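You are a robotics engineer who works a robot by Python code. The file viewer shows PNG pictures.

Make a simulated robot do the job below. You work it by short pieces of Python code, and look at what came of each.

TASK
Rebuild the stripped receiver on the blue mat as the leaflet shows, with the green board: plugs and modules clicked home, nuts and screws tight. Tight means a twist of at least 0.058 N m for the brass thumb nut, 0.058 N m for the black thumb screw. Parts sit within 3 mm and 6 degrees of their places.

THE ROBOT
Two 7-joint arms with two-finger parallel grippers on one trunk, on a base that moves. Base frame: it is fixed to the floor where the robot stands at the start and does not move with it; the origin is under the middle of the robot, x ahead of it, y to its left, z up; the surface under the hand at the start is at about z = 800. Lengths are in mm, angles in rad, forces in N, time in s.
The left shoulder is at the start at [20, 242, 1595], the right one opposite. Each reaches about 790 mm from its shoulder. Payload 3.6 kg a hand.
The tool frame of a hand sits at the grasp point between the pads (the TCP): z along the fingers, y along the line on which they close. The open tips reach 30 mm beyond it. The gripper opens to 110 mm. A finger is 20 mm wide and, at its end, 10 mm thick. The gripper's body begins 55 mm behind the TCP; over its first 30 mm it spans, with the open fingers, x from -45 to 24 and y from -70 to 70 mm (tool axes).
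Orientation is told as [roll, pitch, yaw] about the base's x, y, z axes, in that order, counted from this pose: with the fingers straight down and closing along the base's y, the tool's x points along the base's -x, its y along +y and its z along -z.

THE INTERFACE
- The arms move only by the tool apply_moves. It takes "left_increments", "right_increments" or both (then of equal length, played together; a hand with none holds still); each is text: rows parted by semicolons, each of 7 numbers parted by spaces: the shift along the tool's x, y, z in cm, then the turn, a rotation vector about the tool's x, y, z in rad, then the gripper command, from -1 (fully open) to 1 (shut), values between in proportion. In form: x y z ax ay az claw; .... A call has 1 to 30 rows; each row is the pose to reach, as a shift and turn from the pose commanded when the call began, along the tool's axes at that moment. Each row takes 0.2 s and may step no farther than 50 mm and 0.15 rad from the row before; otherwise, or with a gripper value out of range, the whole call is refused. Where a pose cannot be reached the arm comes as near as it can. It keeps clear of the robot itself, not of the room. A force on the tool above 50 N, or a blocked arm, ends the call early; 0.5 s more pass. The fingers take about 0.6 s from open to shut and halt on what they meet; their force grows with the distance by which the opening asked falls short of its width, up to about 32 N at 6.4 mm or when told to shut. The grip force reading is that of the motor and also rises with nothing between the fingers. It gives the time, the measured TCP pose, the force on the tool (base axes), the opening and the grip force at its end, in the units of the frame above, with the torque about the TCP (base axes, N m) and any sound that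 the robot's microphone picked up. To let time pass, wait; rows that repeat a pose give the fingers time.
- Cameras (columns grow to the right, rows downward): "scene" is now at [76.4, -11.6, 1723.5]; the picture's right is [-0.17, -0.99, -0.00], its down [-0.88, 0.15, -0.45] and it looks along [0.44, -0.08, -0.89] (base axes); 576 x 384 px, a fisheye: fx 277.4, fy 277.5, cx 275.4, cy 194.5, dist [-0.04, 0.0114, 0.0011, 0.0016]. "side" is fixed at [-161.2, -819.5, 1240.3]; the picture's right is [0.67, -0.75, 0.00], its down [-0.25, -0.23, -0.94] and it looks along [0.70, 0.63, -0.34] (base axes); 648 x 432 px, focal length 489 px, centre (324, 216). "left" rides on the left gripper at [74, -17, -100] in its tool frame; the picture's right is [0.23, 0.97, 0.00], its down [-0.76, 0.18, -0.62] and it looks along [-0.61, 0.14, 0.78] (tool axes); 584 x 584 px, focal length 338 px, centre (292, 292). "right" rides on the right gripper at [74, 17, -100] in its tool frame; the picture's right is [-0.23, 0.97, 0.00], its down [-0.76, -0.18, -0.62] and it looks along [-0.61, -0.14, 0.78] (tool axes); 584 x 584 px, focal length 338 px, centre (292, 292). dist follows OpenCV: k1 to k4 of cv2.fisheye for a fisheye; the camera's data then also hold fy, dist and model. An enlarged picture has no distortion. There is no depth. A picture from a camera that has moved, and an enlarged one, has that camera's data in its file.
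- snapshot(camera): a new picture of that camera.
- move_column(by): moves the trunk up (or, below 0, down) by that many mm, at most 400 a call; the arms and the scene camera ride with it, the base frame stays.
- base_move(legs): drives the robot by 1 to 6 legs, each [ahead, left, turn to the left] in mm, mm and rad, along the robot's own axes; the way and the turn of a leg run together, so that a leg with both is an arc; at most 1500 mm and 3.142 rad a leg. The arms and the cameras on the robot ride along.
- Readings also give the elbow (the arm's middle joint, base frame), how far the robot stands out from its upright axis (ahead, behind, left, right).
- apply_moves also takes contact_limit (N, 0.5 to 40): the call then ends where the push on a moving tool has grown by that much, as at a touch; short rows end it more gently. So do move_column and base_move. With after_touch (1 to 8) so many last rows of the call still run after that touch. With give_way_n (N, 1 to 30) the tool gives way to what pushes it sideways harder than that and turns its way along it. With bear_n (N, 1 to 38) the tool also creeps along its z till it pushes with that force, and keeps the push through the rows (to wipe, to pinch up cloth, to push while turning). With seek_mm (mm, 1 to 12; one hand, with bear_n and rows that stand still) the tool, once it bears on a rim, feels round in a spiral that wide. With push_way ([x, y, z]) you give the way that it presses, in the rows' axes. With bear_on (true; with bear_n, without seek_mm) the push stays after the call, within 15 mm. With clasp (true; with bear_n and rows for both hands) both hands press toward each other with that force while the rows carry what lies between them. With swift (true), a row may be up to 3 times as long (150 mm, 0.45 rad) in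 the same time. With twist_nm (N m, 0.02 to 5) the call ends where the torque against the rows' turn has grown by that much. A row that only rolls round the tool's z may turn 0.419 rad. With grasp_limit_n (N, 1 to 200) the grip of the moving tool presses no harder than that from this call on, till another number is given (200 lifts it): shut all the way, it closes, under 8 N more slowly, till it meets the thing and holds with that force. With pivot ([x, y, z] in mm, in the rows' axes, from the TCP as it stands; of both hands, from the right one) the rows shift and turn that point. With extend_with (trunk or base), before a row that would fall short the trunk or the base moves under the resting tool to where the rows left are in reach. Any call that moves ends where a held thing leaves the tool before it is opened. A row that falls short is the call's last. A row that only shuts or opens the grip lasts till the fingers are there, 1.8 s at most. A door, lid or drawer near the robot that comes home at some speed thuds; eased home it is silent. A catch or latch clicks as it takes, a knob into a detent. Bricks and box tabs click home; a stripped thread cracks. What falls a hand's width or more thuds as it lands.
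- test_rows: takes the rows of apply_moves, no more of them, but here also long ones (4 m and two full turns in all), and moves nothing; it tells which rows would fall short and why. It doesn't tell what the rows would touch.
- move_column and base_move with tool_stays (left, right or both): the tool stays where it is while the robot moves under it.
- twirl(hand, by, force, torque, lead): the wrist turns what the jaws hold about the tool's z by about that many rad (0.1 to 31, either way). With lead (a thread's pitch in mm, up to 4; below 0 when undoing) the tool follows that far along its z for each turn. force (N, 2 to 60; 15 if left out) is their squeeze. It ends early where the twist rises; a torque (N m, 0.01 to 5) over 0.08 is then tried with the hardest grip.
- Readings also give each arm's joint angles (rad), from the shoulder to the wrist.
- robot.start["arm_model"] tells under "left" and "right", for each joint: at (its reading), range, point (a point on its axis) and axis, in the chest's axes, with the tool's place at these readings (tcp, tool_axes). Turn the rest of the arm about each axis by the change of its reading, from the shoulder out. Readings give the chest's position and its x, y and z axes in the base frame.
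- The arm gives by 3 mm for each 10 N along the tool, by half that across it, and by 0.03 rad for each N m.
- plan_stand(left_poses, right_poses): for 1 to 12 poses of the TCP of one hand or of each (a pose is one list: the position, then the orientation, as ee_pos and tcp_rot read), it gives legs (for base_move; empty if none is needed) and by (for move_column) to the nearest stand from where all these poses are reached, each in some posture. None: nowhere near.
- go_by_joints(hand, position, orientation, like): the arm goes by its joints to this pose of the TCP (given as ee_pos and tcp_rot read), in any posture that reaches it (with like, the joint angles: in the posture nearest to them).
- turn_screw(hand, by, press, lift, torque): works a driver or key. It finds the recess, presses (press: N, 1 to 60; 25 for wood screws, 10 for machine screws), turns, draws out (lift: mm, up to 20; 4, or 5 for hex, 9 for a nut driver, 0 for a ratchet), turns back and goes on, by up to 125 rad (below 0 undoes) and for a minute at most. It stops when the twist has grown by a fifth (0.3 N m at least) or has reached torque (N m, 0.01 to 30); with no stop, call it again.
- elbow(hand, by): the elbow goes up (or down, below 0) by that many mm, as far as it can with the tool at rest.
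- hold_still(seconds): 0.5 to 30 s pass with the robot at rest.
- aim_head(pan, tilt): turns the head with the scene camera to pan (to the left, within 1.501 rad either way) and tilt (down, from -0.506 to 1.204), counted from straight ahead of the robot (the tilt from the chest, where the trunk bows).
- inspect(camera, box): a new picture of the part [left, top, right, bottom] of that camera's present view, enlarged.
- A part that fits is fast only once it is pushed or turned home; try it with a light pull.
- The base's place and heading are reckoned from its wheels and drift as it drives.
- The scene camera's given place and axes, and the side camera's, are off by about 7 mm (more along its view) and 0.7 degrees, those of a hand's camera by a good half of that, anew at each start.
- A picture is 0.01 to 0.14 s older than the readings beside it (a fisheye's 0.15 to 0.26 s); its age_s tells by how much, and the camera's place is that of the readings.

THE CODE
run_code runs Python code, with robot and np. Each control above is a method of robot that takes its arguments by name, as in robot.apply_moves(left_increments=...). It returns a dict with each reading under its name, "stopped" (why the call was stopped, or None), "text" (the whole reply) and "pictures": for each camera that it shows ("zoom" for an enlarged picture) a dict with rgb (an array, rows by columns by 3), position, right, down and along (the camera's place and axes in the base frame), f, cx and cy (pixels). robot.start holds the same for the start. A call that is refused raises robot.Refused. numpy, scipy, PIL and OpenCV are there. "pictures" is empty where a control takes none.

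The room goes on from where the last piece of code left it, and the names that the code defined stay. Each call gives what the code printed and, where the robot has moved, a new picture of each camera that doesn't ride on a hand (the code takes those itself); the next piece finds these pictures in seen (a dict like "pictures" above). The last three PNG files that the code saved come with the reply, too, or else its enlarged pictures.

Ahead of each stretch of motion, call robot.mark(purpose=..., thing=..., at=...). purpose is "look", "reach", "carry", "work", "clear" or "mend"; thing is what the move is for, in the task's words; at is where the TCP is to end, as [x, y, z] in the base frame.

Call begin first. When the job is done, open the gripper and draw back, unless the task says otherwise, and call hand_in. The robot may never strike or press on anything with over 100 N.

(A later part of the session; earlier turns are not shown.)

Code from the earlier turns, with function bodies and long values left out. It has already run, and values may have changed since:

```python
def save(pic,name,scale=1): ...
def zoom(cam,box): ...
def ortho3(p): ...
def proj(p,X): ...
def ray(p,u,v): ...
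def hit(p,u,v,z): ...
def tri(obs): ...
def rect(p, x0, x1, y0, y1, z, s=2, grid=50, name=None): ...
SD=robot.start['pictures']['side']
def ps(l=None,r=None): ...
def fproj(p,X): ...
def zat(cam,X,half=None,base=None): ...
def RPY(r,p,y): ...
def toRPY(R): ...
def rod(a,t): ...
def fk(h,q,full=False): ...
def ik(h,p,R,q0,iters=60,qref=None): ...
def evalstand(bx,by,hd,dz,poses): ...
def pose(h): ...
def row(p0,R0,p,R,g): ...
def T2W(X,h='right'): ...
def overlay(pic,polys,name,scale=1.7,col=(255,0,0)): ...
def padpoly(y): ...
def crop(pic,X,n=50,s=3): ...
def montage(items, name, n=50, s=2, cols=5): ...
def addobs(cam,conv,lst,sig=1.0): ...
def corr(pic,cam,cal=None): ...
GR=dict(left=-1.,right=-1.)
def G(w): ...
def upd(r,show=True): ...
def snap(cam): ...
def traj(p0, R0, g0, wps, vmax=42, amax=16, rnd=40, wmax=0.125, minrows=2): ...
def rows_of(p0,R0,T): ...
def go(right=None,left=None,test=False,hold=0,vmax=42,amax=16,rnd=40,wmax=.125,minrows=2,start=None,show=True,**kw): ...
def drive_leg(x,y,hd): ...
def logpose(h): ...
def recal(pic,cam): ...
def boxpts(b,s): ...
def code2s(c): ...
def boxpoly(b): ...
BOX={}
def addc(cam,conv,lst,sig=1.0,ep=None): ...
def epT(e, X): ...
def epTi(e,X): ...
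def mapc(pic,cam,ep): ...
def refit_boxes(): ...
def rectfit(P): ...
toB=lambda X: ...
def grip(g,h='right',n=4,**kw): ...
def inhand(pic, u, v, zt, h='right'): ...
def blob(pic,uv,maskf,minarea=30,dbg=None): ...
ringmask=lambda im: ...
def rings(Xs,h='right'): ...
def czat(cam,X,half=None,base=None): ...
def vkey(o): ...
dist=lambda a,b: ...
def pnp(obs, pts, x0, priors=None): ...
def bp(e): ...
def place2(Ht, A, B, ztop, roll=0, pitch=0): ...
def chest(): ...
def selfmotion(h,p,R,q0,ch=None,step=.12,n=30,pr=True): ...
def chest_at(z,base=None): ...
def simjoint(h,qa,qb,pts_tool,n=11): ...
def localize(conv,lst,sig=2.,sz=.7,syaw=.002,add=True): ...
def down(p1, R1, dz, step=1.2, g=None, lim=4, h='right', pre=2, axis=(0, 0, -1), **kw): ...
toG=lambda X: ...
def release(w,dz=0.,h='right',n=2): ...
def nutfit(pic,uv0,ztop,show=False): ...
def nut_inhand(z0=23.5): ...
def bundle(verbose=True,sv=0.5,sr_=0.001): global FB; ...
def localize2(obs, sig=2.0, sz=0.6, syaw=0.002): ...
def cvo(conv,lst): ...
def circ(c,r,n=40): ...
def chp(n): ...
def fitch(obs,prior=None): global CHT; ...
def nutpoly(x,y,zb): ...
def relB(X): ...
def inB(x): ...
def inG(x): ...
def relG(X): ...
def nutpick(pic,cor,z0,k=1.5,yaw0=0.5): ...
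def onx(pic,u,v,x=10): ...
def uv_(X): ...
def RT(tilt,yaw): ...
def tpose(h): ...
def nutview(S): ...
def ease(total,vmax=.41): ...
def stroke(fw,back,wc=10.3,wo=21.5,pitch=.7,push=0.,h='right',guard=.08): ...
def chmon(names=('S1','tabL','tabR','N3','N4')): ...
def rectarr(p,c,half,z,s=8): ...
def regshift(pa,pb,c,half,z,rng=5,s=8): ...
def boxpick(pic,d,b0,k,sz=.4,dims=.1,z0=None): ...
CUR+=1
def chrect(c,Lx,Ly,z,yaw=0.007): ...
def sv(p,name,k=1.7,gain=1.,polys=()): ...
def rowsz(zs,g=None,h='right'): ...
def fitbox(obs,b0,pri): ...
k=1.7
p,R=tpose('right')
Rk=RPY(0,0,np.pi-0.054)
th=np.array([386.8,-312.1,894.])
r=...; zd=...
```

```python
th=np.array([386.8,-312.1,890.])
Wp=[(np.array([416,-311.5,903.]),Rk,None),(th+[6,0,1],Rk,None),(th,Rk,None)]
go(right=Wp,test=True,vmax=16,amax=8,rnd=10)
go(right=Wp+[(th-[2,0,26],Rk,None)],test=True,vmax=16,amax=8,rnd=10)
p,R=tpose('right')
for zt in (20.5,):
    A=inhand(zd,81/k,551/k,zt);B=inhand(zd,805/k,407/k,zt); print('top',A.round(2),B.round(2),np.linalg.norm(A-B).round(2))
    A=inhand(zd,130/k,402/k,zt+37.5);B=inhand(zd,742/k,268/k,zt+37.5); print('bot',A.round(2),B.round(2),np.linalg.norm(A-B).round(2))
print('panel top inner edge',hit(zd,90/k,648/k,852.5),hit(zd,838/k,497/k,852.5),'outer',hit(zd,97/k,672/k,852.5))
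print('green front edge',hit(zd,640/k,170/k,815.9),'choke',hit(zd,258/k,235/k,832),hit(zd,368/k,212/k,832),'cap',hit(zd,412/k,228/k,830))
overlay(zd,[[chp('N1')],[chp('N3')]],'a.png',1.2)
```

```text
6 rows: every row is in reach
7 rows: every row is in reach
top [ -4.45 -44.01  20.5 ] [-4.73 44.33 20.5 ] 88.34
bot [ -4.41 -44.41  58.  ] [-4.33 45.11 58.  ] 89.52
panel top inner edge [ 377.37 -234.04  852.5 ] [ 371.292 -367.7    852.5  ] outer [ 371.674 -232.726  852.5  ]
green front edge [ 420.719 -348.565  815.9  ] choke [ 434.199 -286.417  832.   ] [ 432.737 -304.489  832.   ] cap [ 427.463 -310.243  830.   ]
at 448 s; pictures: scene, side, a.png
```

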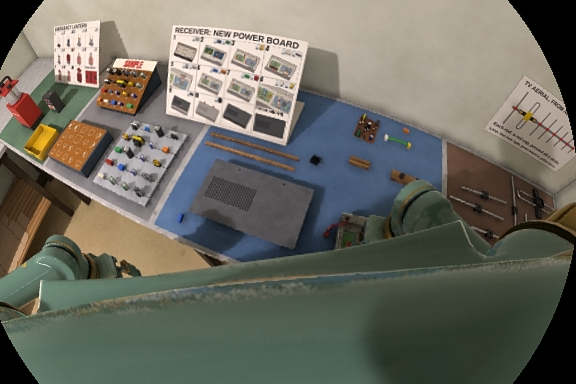

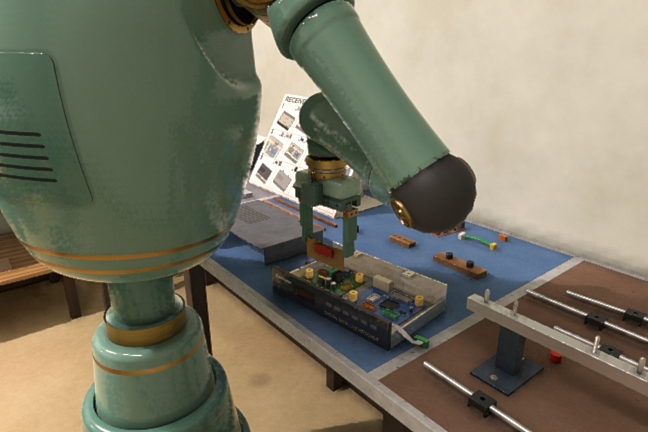

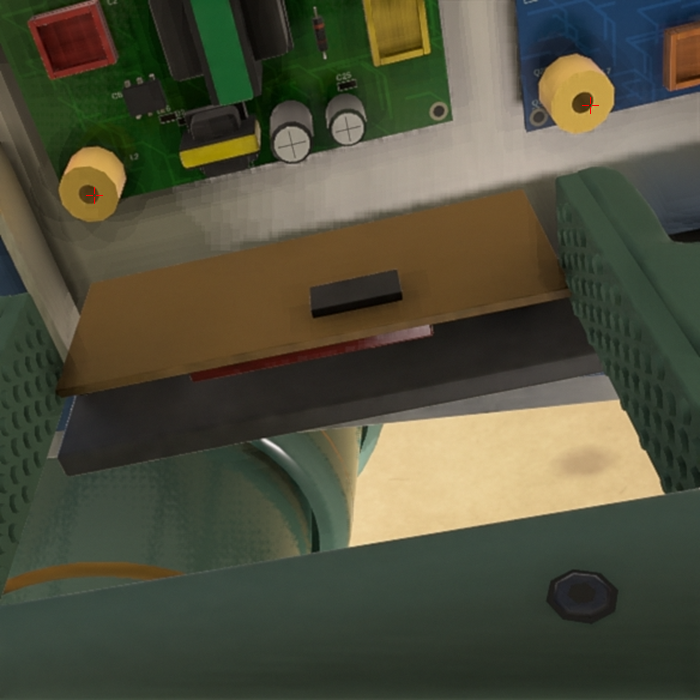

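```python
th=np.array([390.5,-311.,890.])
r=go(right=[(np.array([416,-311.,903.]),Rk,None),(th+[5,0,1],Rk,None),(th,Rk,None)],vmax=16,amax=8,rnd=10,contact_limit=4)
p,R=tpose('right')
zL=czat('right',p+R@[-5,-44.5,58],30); zR=czat('right',p+R@[-5,44.5,58],30); zd=czat('right',p+R@[-5,0,45],135)
sv(zL,'a.png',1.5,1.6); sv(zR,'b.png',1.5,1.6); sv(zd,'c.png',1.5,1.4)
```

```text
t 450.1 stop=None
 r p[389.6, -311.2, 891.5] r[-0.002, -0.003, 3.084] F[-0.6, 0.2, -0.7] T[0.0, -0.04, 0.05] w88.6 g31.3 q[-0.43  0.73 -0.47  2.49  1.02 -2.06 -1.21]
right joints allow a turn about the tool's z of: [2.269, -2.094]
  r cam-pose [ 390.17 -311.75  893.08] [-0.003 -0.003  3.087] err [-0.33 -0.75  3.08]
at 450 s; pictures: scene, side, a.png, b.png, c.png
```

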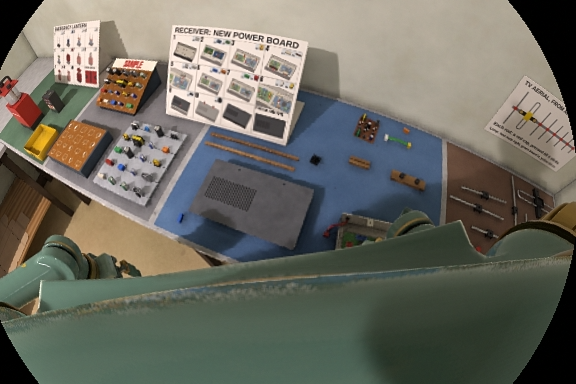

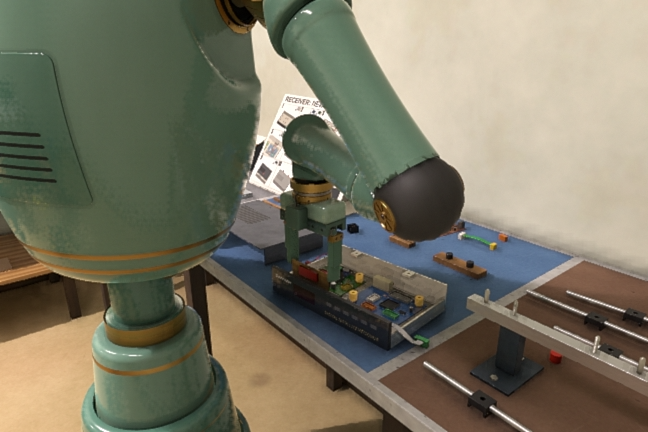

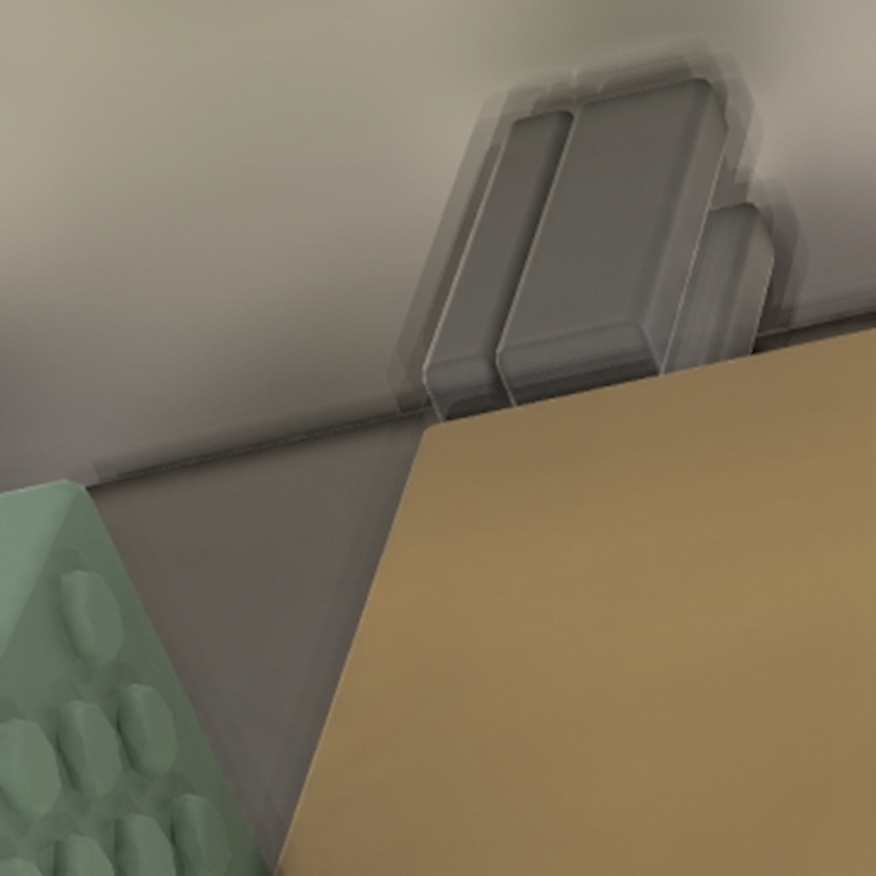

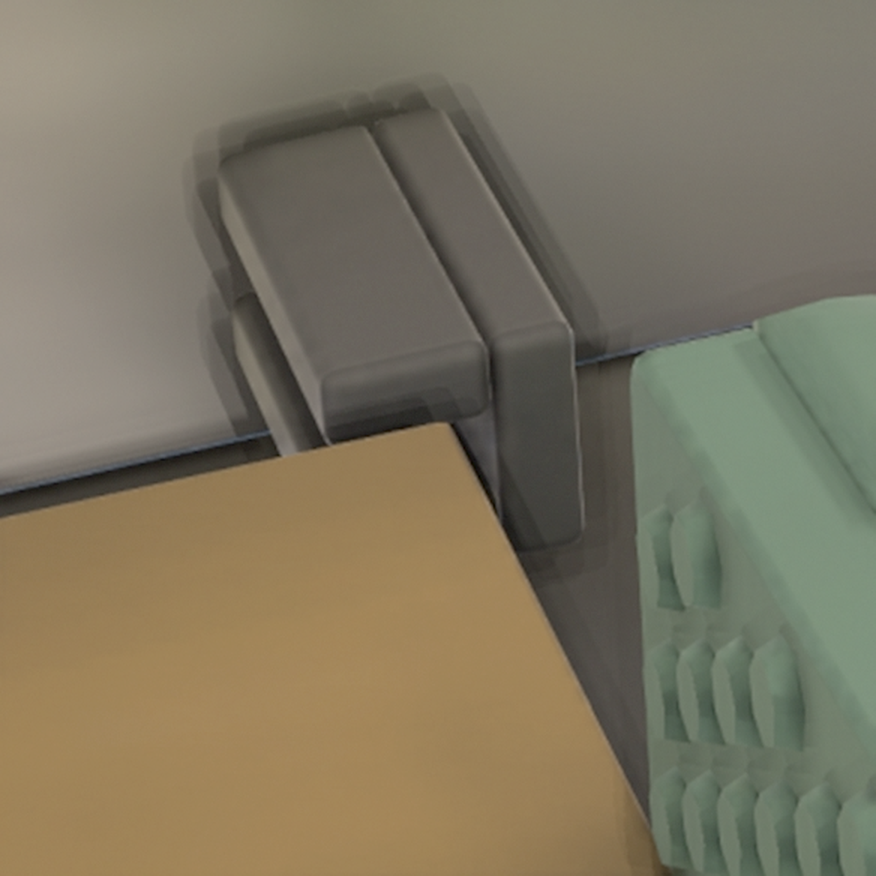

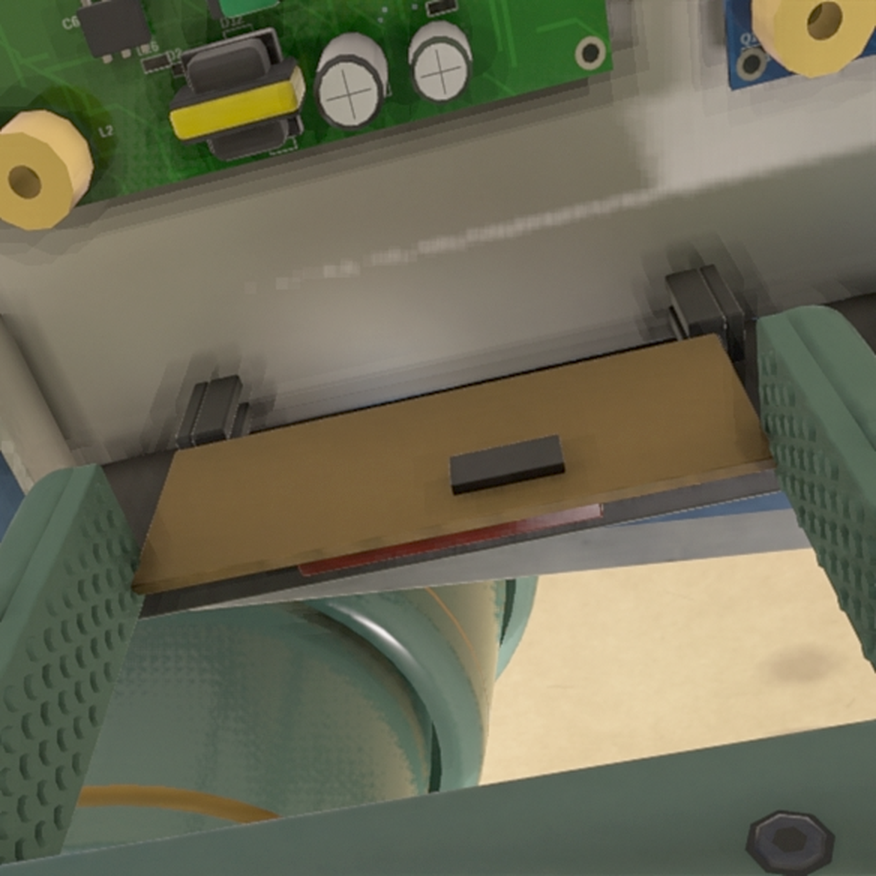

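```python
k=1.5
for zt in (56,57,58):
    A=inhand(zL,428/k,427/k,zt);B=inhand(zR,448/k,421/k,zt); print('board bot',A.round(2),B.round(2),np.linalg.norm(A-B).round(2))
for zt in (60,62,64,66):
    A=inhand(zL,497/k,358/k,zt);B=inhand(zR,491/k,346/k,zt); print('plate inner/back',A.round(2),B.round(2),np.linalg.norm(A-B).round(2),'| R plate back, front',inhand(zR,566/k,326/k,zt).round(2),inhand(zR,580/k,542/k,zt).round(2),'wall front',inhand(zR,486/k,412/k,zt).round(2))
for zt in (80,84,88):
    A=inhand(zL,577/k,108/k,zt);B=inhand(zR,372/k,124/k,zt); print('foot',A.round(2),B.round(2),np.linalg.norm(A-B).round(2), 'floor line',inhand(zL,420/k,411/k,zt).round(2),inhand(zR,580/k,362/k,zt).round(2))
sv(czat('side',p+R@[-5,0,35],34,base=SD),'a.png',1.7,1.4)
```

```text
board bot [ -3.39 -43.67  56.  ] [-3.33 44.7  56.  ] 88.37
board bot [ -3.88 -44.05  57.  ] [-3.82 44.88 57.  ] 88.92
board bot [ -4.36 -44.42  58.  ] [-4.3  45.06 58.  ] 89.47
plate inner/back [ -3.19 -41.6   60.  ] [-2.84 47.06 60.  ] 88.66 | R plate back, front [-2.72 49.64 60.  ] [-10.95  49.69  60.  ] wall front [-5.24 46.73 60.  ]
plate inner/back [ -4.14 -42.3   62.  ] [-3.78 47.43 62.  ] 89.73 | R plate back, front [-3.65 50.05 62.  ] [-11.99  50.1   62.  ] wall front [-6.21 47.1  62.  ]
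plate inner/back [ -5.08 -43.    64.  ] [-4.72 47.81 64.  ] 90.81 | R plate back, front [-4.59 50.45 64.  ] [-13.03  50.5   64.  ] wall front [-7.18 47.47 64.  ]
plate inner/back [ -6.03 -43.71  66.  ] [-5.66 48.18 66.  ] 91.89 | R plate back, front [-5.53 50.86 66.  ] [-14.06  50.91  66.  ] wall front [-8.15 47.84 66.  ]
foot [ -2.73 -41.43  80.  ] [-2.34 46.97 80.  ] 88.39 floor line [-14.23 -52.66  80.  ] [-13.7   54.15  80.  ]
foot [ -4.41 -42.68  84.  ] [-4.   47.63 84.  ] 90.31 floor line [-16.16 -54.16  84.  ] [-15.62  54.97  84.  ]
foot [ -6.08 -43.92  88.  ] [-5.67 48.3  88.  ] 92.22 floor line [-18.08 -55.65  88.  ] [-17.53  55.8   88.  ]
at 450 s; pictures: a.png
```

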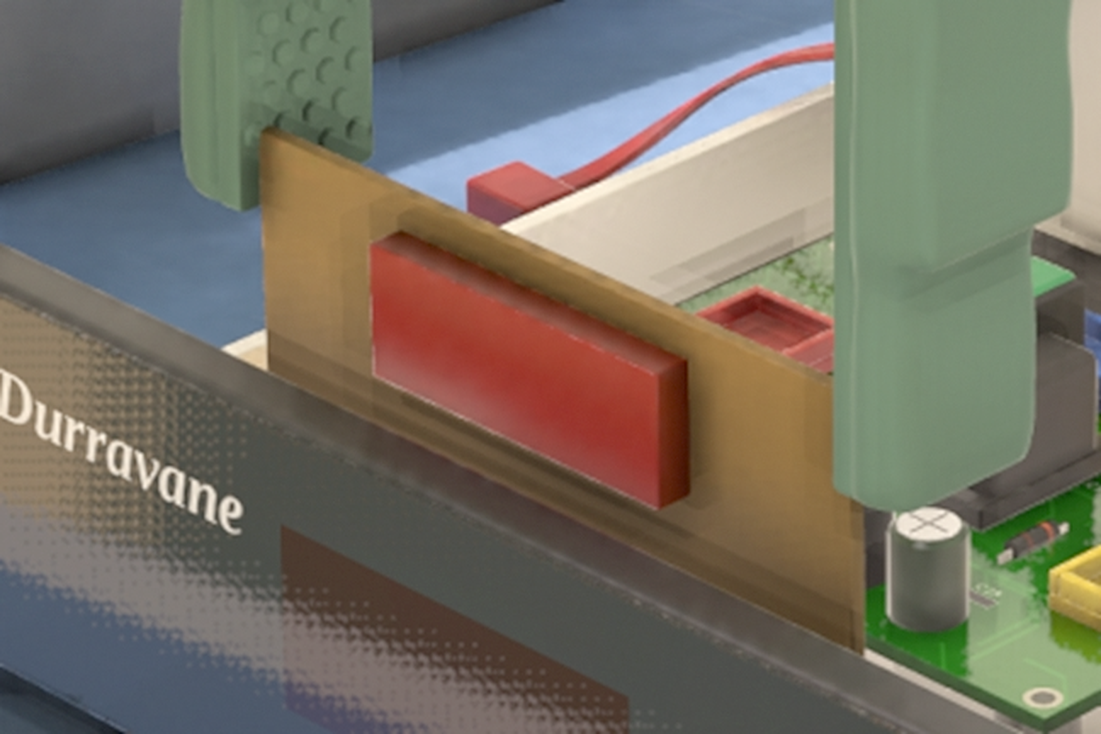

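```python
def tmove(d,rv=(0,0,0),n=3,h='right',g=None,hold=1,**kw):
    g=GR[h] if g is None else g; d=np.array(d,float); rv=np.array(rv,float)
    ts=list((1-np.cos(np.pi*np.arange(1,n+1)/n))/2)+[1]*hold
    r=robot.apply_moves(**{h+'_increments':'; '.join(' '.join('%.4f'%x for x in np.r_[d*t/10,rv*t,g]) for t in ts)},**kw); GR[h]=g; return upd(r)
r=tmove([-3.35,2.1,2.5],[0,0,-0.003],n=2,hold=0,contact_limit=3)
p,R=tpose('right')
zL=czat('right',p+R@[-5,-44.5,58],30); zR=czat('right',p+R@[-5,44.5,58],30)
sv(zL,'a.png',1.5,1.6); sv(zR,'b.png',1.5,1.6)
```

```text
t 450.9 stop=None
 r p[387.4, -312.2, 889.9] r[-0.001, -0.003, 3.084] F[1.1, 0.2, 0.2] T[0.0, -0.02, 0.0] w88.6 g32.2 q[-0.44  0.74 -0.47  2.49  1.   -2.04 -1.22]
right joints allow a turn about the tool's z of: [2.269, -2.094]
at 451 s; pictures: scene, side, a.png, b.png
```

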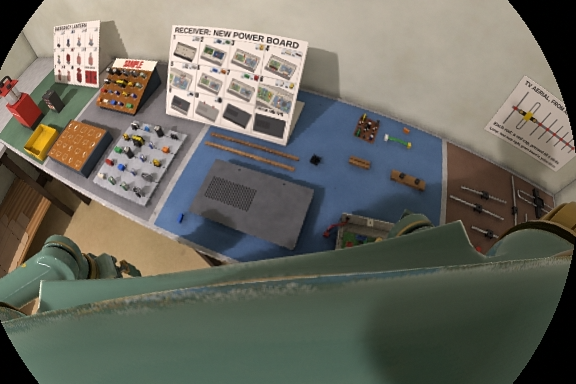

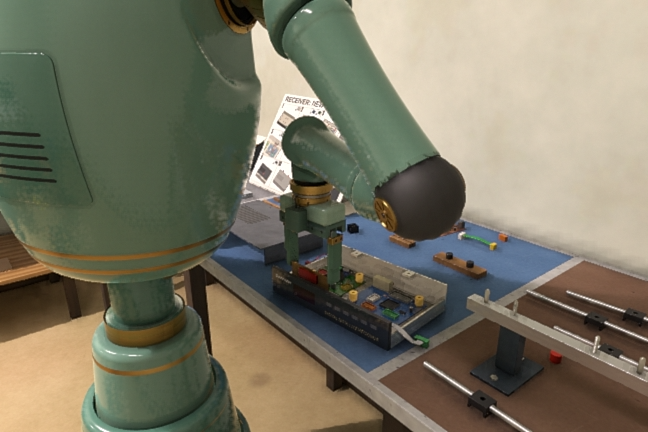

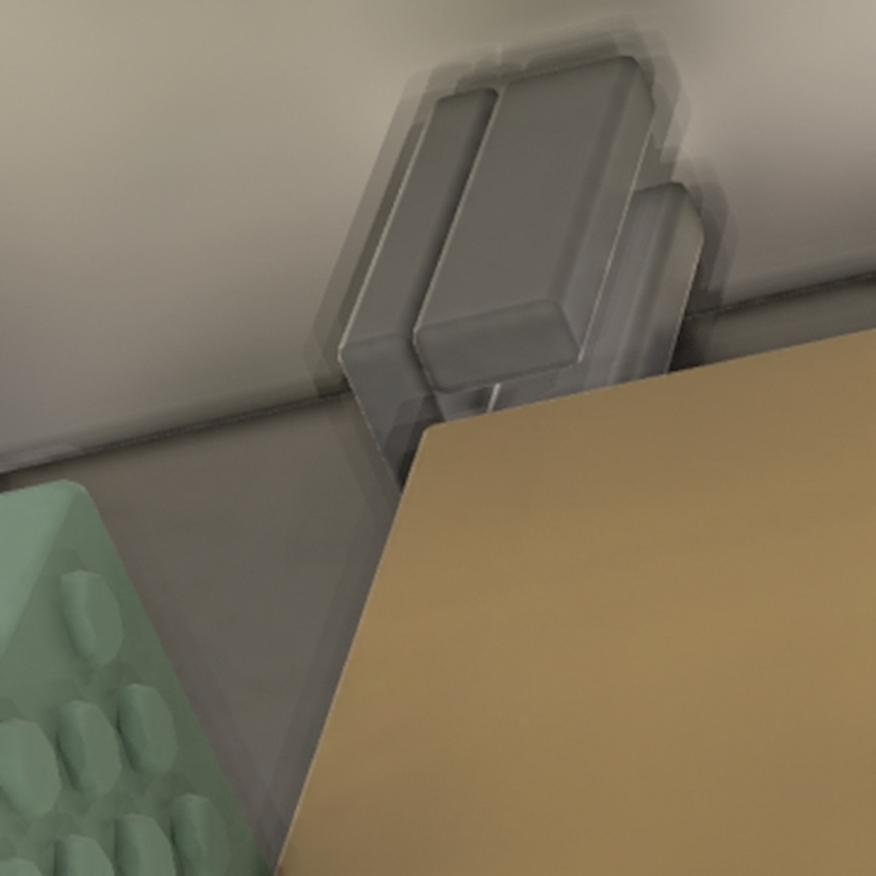

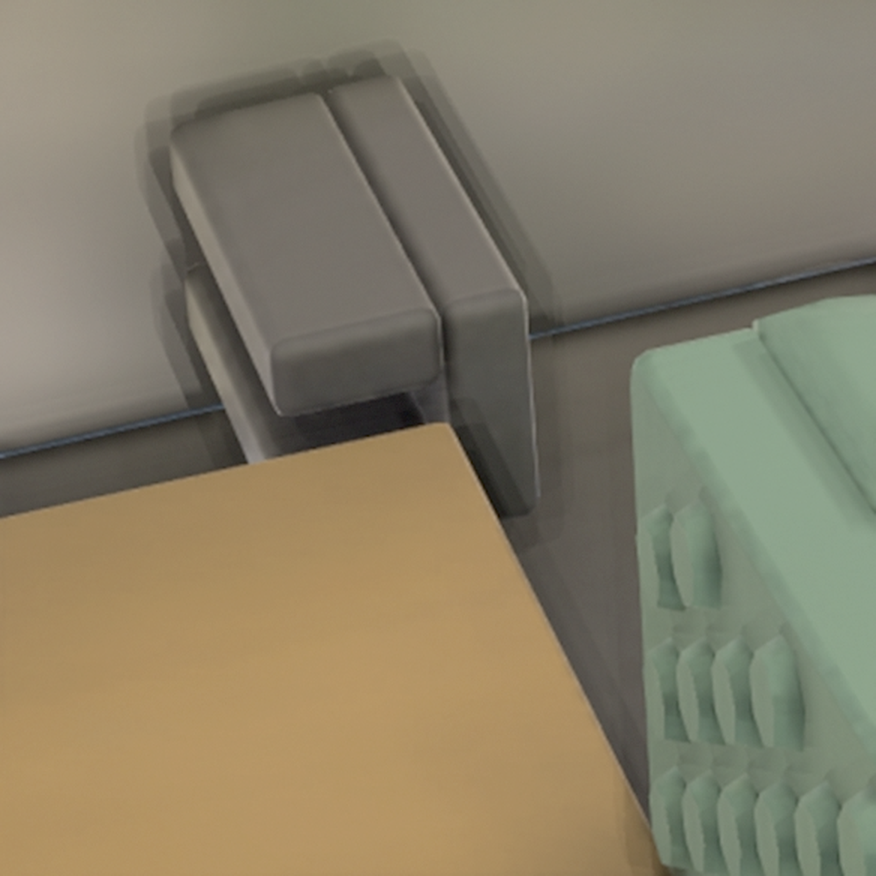

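```python
for zt in (58,59,60,61):
    A=inhand(zL,413/k,336/k,zt);B=inhand(zR,442/k,314/k,zt); print(zt,A.round(2),B.round(2),np.linalg.norm(A-B).round(2),'| R plate',inhand(zR,522/k,293/k,zt).round(2),inhand(zR,536/k,509/k,zt).round(2),'wall front',inhand(zR,436/k,380/k,zt).round(2),inhand(zL,445/k,393/k,zt).round(2))
```

```text
58 [ -0.68 -43.57  58.  ] [-0.36 45.12 58.  ] 88.69 | R plate [-0.25 47.83 58.  ] [-8.3  47.84 58.  ] wall front [-2.7  44.75 58.  ] [ -3.17 -43.29  58.  ]
59 [ -1.15 -43.93  59.  ] [-0.82 45.3  59.  ] 89.23 | R plate [-0.71 48.03 59.  ] [-8.81 48.04 59.  ] wall front [-3.18 44.93 59.  ] [ -3.65 -43.65  59.  ]
60 [ -1.61 -44.3   60.  ] [-1.28 45.48 60.  ] 89.78 | R plate [-1.16 48.22 60.  ] [-9.32 48.23 60.  ] wall front [-3.65 45.11 60.  ] [ -4.13 -44.02  60.  ]
61 [ -2.07 -44.67  61.  ] [-1.74 45.65 61.  ] 90.32 | R plate [-1.62 48.42 61.  ] [-9.83 48.43 61.  ] wall front [-4.12 45.28 61.  ] [ -4.6  -44.38  61.  ]
at 451 s; pictures: none, as the robot has not moved
```

```python
p,R=tpose('right')
r=down(p+R@[-0.55,0.15,0.5],R,27,step=1.3,lim=4,pre=1)
p,R=tpose('right')
zd=czat('right',p+R@[-5,0,40],135); sv(zd,'a.png',1.7,1.4)
```

```text
t 455.8 stop=stopped in row 22 (right hand): the force on the tool changed by as much as was asked; the commanded pose now lies on the row's line, as far along as the tool got
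 r p[386.6, -312.9, 864.5] r[-0.002, -0.003, 3.086] F[-0.3, -0.9, 1.4] T[0.05, 0.0, 0.0] w88.6 g32.2 q[-0.44  0.73 -0.5   2.4   0.91 -1.92 -1.28]
right joints allow a turn about the tool's z of: [2.269, -2.094] | stopped in row 22 (right hand): the force on the tool changed by as much as was asked; the commanded pose now lies on the row's line, as far along as the tool got
  now [ 386.39 -312.3   865.19] [-0.002 -0.001  3.087] moved [ -0.35   1.26 -25.27]
at 456 s; pictures: scene, side, a.png
```

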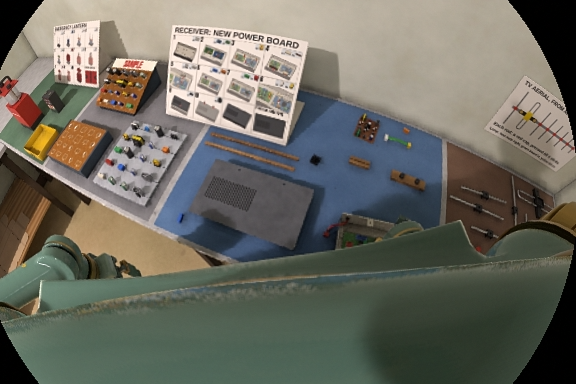

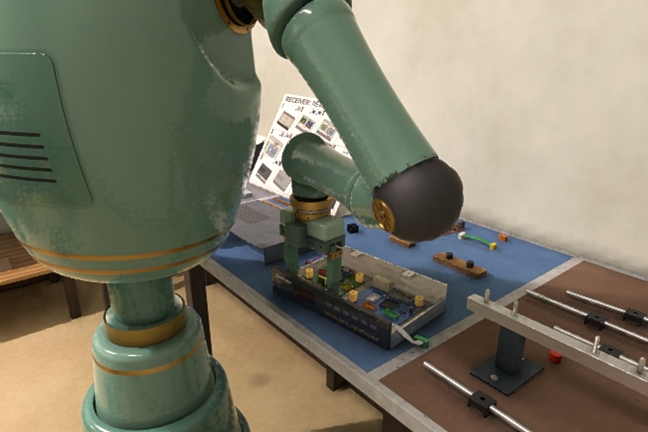

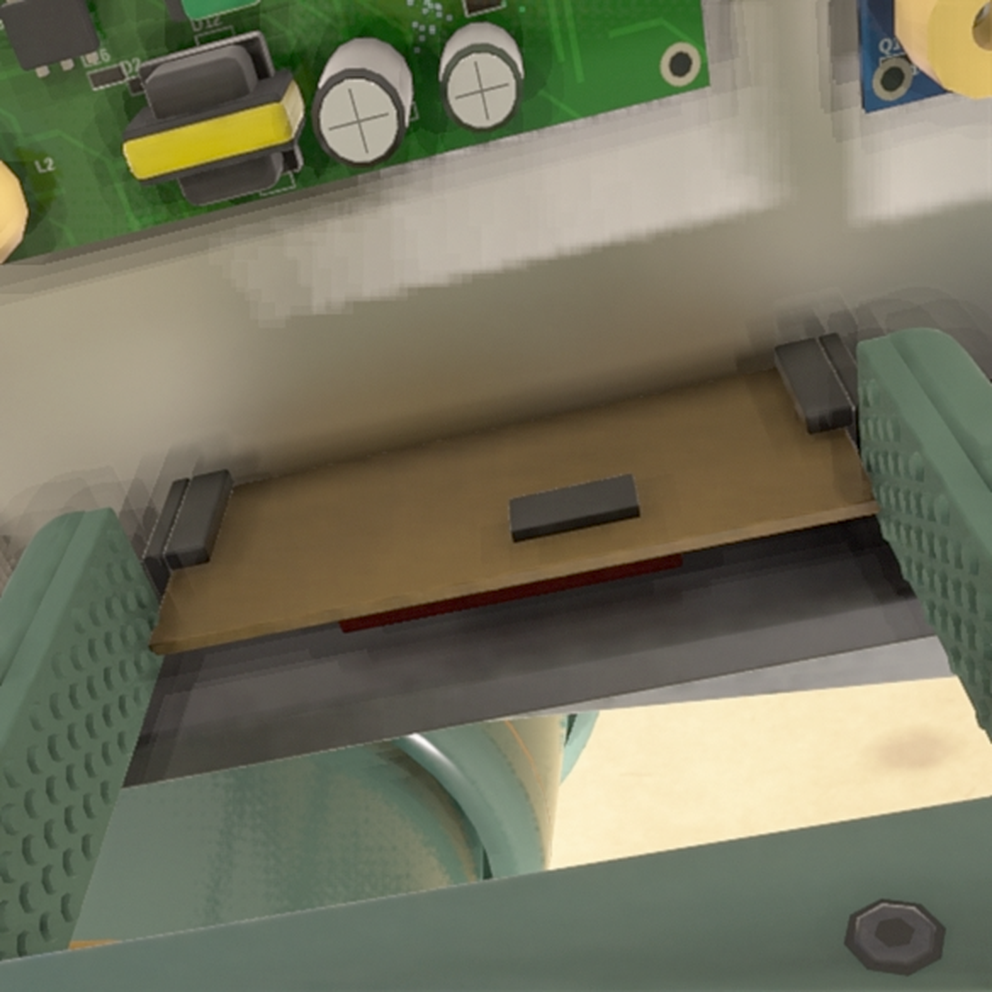

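```python
k=1.7
for zt in (56,57,58,59):
    A=inhand(zd,191/k,480/k,zt);B=inhand(zd,819/k,338/k,zt); print(zt,A.round(2),B.round(2),np.linalg.norm(A-B).round(2),'board bottom',inhand(zd,480/k,431/k,zt).round(2))
robot.mark(purpose='work',thing='display board',at=[float(x) for x in p])
r=robot.apply_moves(right_increments=rowsz(np.arange(1,8)*1.2),contact_limit=15); upd(r)
zd2=czat('right',p+R@[-5,0,40],135); sv(zd2,'a.png',1.7,1.4)
```

```text
56 [ -0.99 -44.07  56.  ] [-0.45 45.91 56.  ] 89.98 board bottom [-3.16 -1.61 56.  ]
57 [ -1.46 -44.45  57.  ] [-0.91 46.09 57.  ] 90.54 board bottom [-3.64 -1.72 57.  ]
58 [ -1.93 -44.82  58.  ] [-1.38 46.28 58.  ] 91.1 board bottom [-4.12 -1.83 58.  ]
59 [ -2.4 -45.2  59. ] [-1.85 46.46 59.  ] 91.66 board bottom [-4.61 -1.94 59.  ]
t 457.5 stop=stopped in row 6 (right hand): the force on the tool changed by as much as was asked; the commanded pose now lies on the row's line, as far along as the tool got
 r p[386.6, -312.9, 864.5] r[-0.002, -0.003, 3.086] F[-1.2, -2.4, 2.5] T[0.0, 0.01, 0.0] w88.6 g32.0 q[-0.44  0.74 -0.51  2.4   0.91 -1.92 -1.28]
right joints allow a turn about the tool's z of: [2.269, -2.094] | stopped in row 6 (right hand): the force on the tool changed by as much as was asked; the commanded pose now lies on the row's line, as far along as the tool got
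at 457 s; pictures: scene, side, a.png
```

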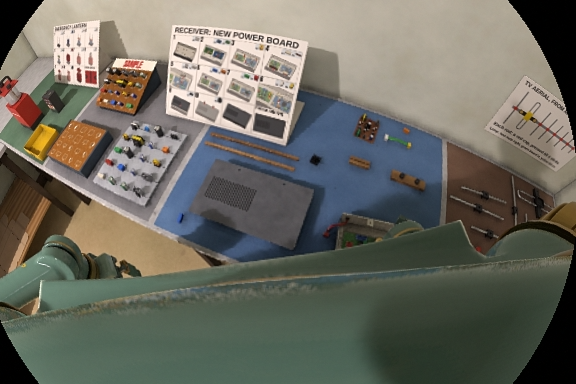

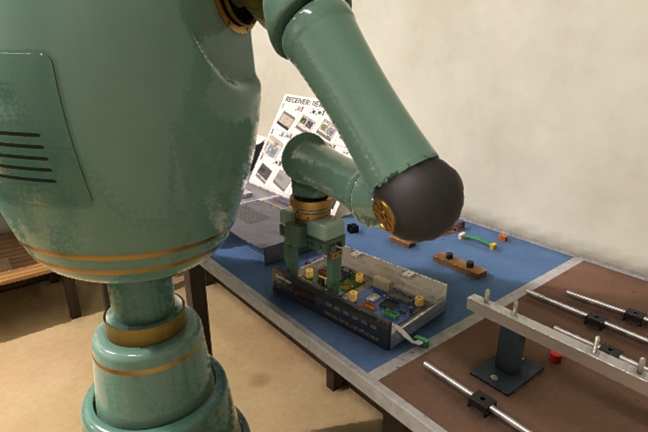

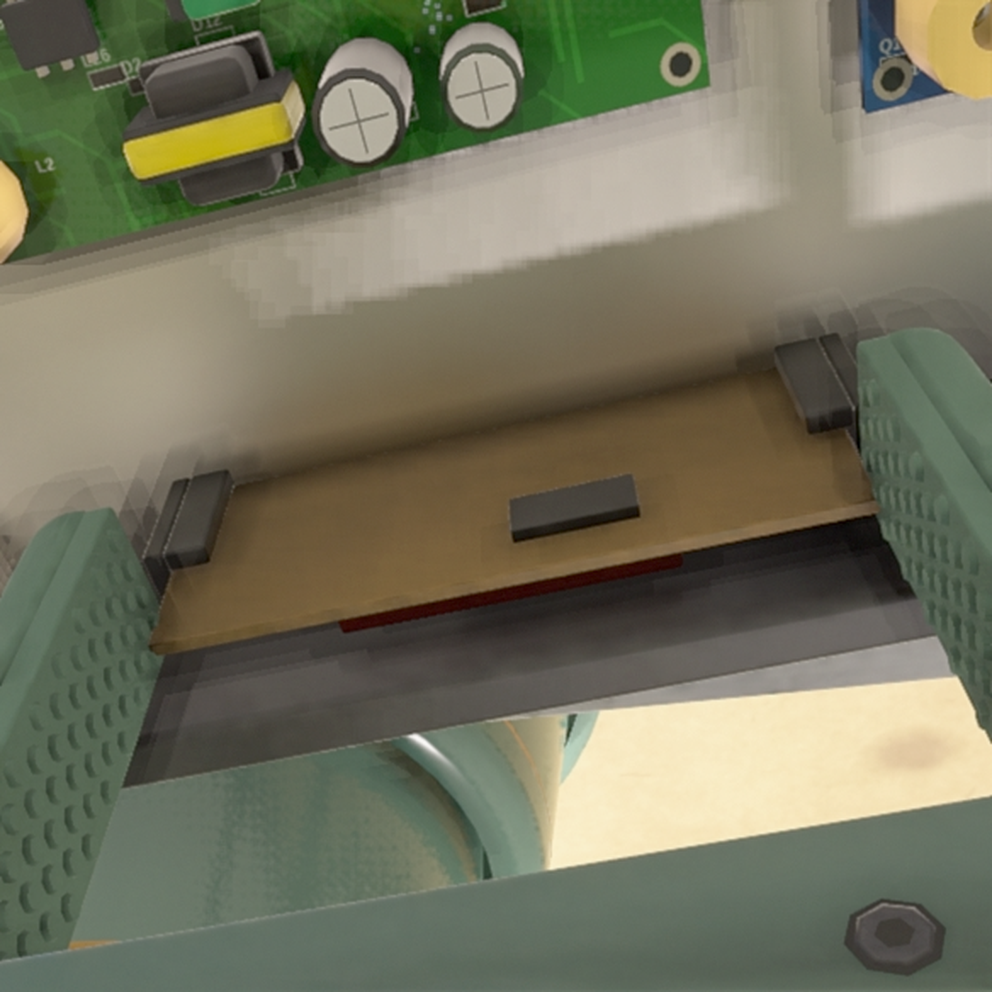

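```python
p,R=tpose('right')
robot.mark(purpose='clear',thing='display board',at=[float(p[0]),float(p[1]),890.])
release(97,dz=0.4,n=2)
p,R=tpose('right'); bs=np.array(BOX['sink']); print(bs)
Rs=RPY(0,0,np.pi+bs[2]); hv=np.array([bs[0],bs[1],866.])
robot.mark(purpose='reach',thing='heat sink',at=[float(x) for x in hv])
Wp=[(p+[1,0,22],R,None),(p+[45,5,42],R,None),(np.array([560,-245,912.]),None,G(40)),(hv+[-15,-8,28],Rs,None),(hv,Rs,None)]
go(right=Wp,test=True,rnd=20)
r=go(right=Wp,rnd=20)
zs=czat('right',np.array([bs[0],bs[1],810.]),45); sv(zs,'a.png',1.7,1.8,boxpoly(bs)); overlay(mapc(snap('right'),'right',CUR),[],'b.png',1.5)
```

```text
t 458.3 stop=None
 r p[386.8, -312.9, 864.2] r[-0.002, -0.005, 3.086] F[0.5, 0.0, 0.0] T[0.01, -0.02, -0.03] w96.6 g0.1 q[-0.44  0.74 -0.51  2.4   0.91 -1.92 -1.28]
right joints allow a turn about the tool's z of: [2.269, -2.094]
[ 689.233 -164.391   -0.439   21.778   21.709  801.002  818.311]
12 rows: every row is in reach
t 461.2 stop=None
 r p[689.7, -164.2, 867.5] r[0.003, -0.002, 2.705] F[0.1, 0.6, 0.7] T[0.0, 0.01, -0.01] w40.0 g0.1 q[ 0.6   0.26 -0.55  1.31  1.17 -2.06 -1.22]
right joints allow a turn about the tool's z of: [3.142, -1.745]
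  r cam-pose [ 691.26 -163.42  866.01] [ 0.003 -0.003  2.707] err [2.03 0.97 0.01]
at 461 s; pictures: scene, side, a.png, b.png
```

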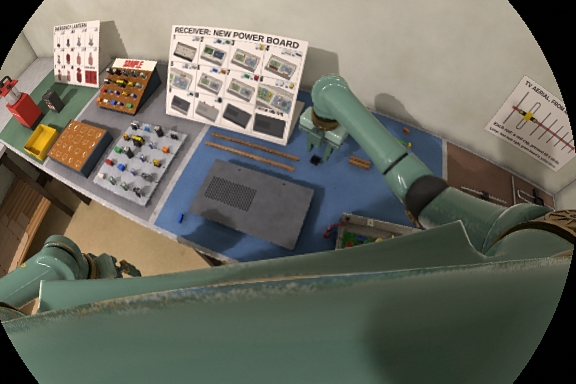

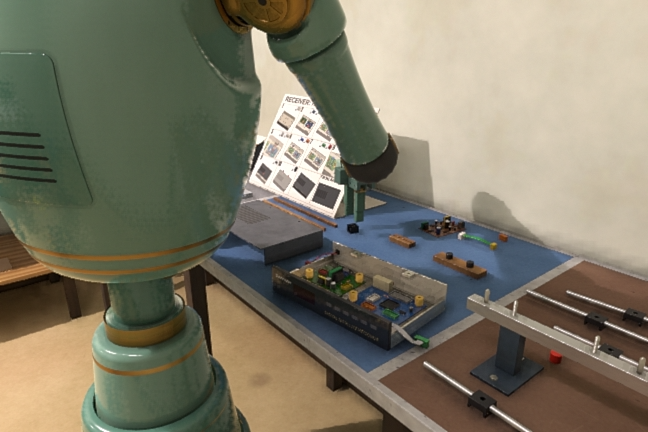

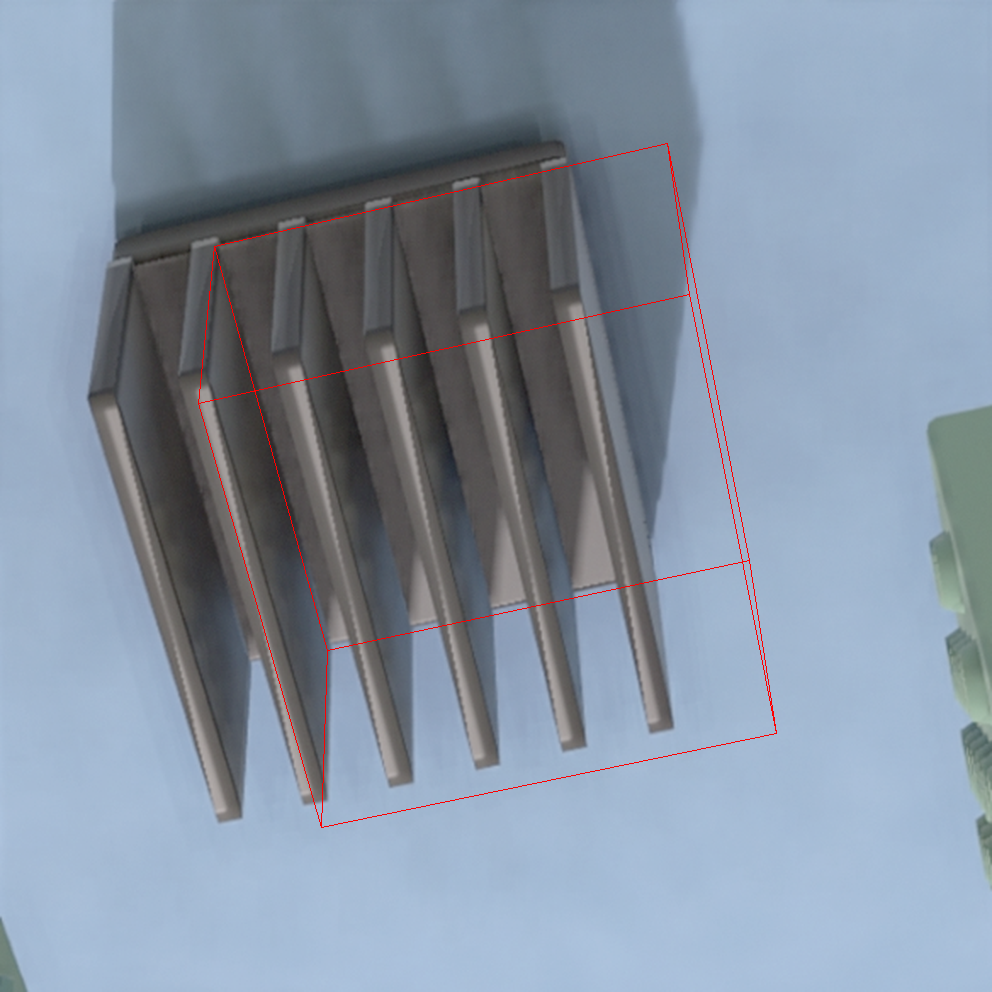

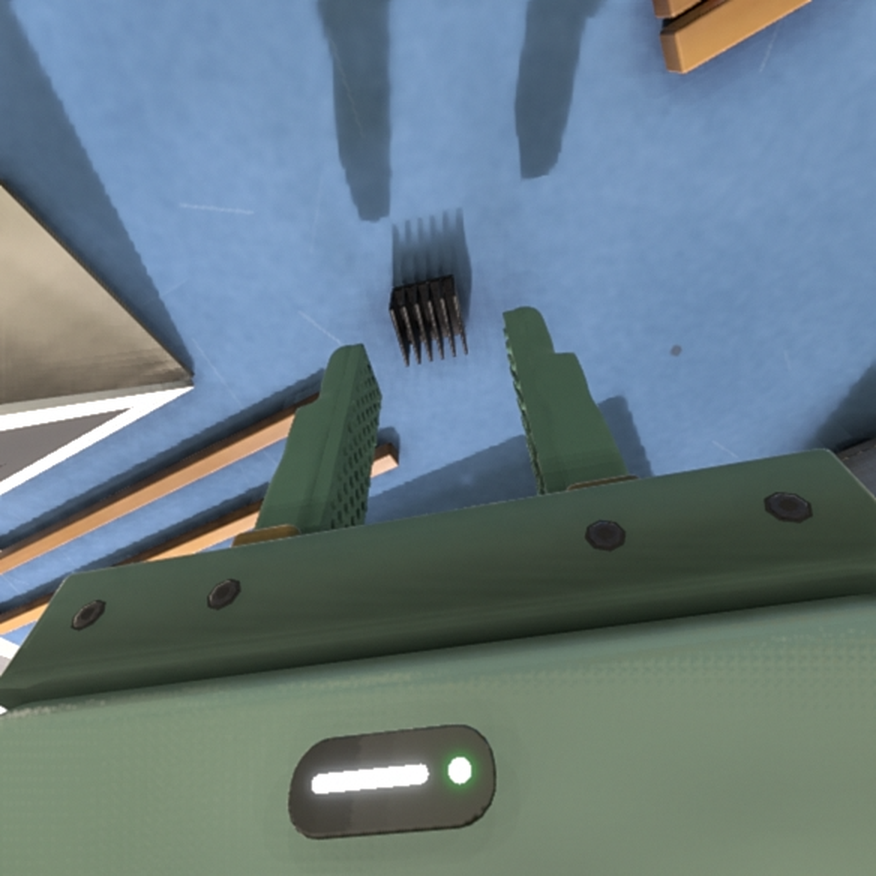

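```python
b=boxpick(zs,{'BLB':(113,244),'BRB':(564,139),'BLT':(88,401),'BRT':(582,290),'FLT':(220,824),'FRT':(675,729)},bs,1.7,sz=.6)
Rs=RPY(0,0,np.pi+b[2]); tg=np.array([b[0],b[1],b[6]-8.5+30]); print(tg)
r=go(right=[(tg+[0,0,12],Rs,G(34)),(tg,Rs,G(31))],vmax=14,amax=7,rnd=6,contact_limit=4)
zs=czat('right',np.array([b[0],b[1],810.]),60); sv(zs,'a.png',1.7,1.8,boxpoly(b))
```

```text
box [ 692.351 -160.82    -0.438   21.758   21.751  801.093  818.396] res [-0.1 -0.3  0.6  0.1  0.3 -0.2 -1.1  0.2  0.2 -0.   0.2  0.2 -0.2  0.4 -0.   0.2]
[ 692.351 -160.82   839.896]
t 462.9 stop=None
 r p[689.9, -162.8, 839.4] r[0.005, 0.004, 2.707] F[-0.3, -0.6, -0.5] T[0.0, 0.0, 0.0] w31.3 g0.1 q[ 0.6   0.25 -0.58  1.22  1.09 -1.92 -1.3 ]
right joints allow a turn about the tool's z of: [3.316, -1.745]
  r cam-pose [ 690.46 -161.7   840.26] [0.002 0.003 2.707] err [-1.89 -0.88  0.37]
at 463 s; pictures: scene, side, a.png
```

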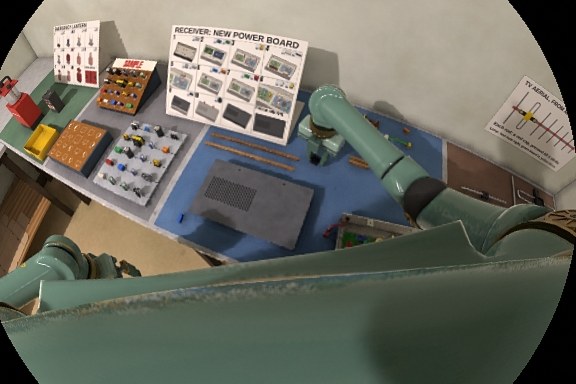

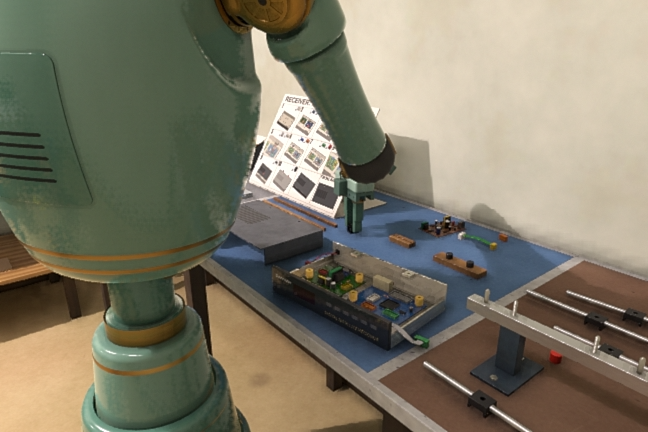

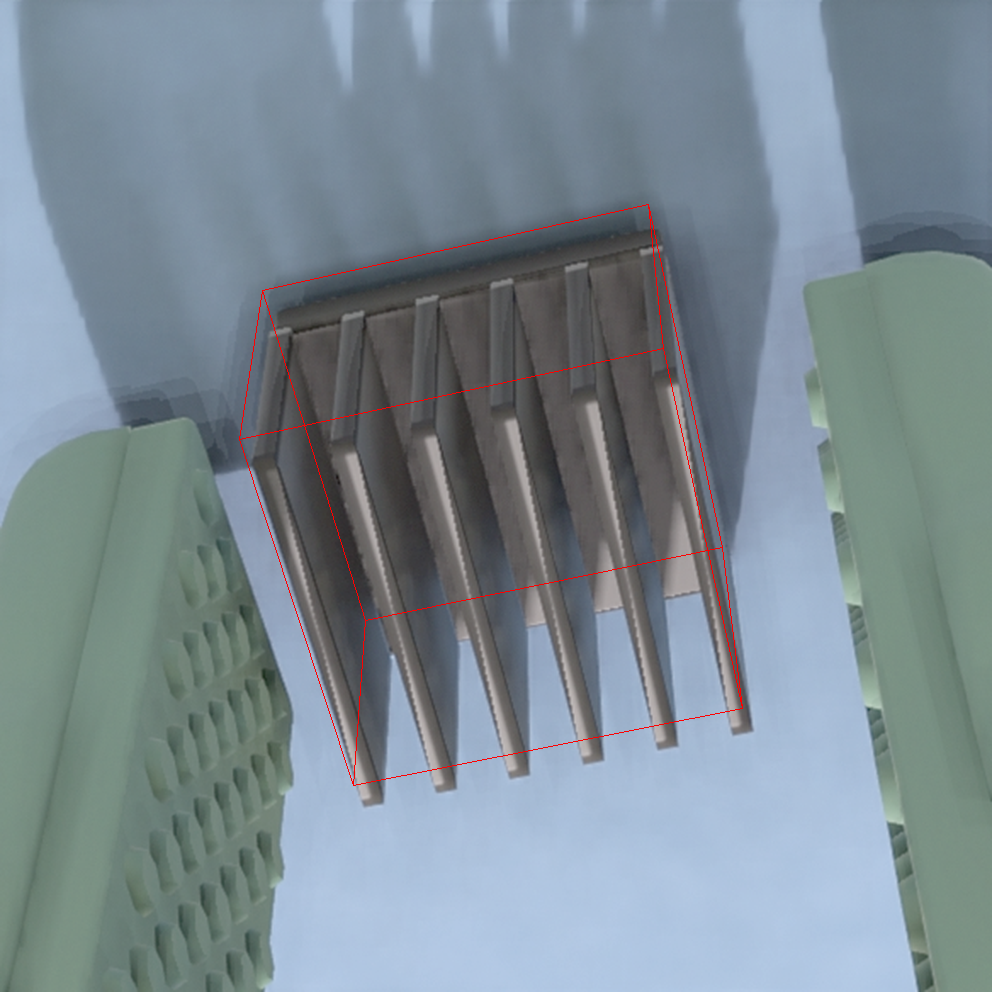

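```python
Dm=np.diag([1.,-1,-1])
def tf(pic,h='right'):
    p,R=tpose(h); q=dict(pic); M=Dm@R.T; q['position']=M@(np.asarray(pic['position'])-p)
    for k_ in('right','down','along'): q[k_]=M@np.asarray(pic[k_])
    return q
def hz(X,half,h='right'):
    # zoom of the hand camera on a point given in the hand frame H (x to the camera, y picture-left, z up)
    p,R=tpose(h); return tf(czat(h,p+R@Dm@np.array(X,float),half),h)
r=grip(1.,n=1)
zh=hz([0,0,-30],55); bh=np.array([0,0,0,21.76,21.75,-38.8,-21.5]); sv(zh,'a.png',1.7,1.8,boxpoly(bh))
```

```text
t 463.5 stop=None
 r p[689.8, -163.8, 839.4] r[0.005, 0.002, 2.707] F[-0.5, 0.2, 0.3] T[0.0, 0.02, -0.01] w20.9 g31.8 q[ 0.6   0.25 -0.58  1.23  1.1  -1.92 -1.3 ]
right joints allow a turn about the tool's z of: [3.316, -1.745]
at 464 s; pictures: scene, side, a.png
```

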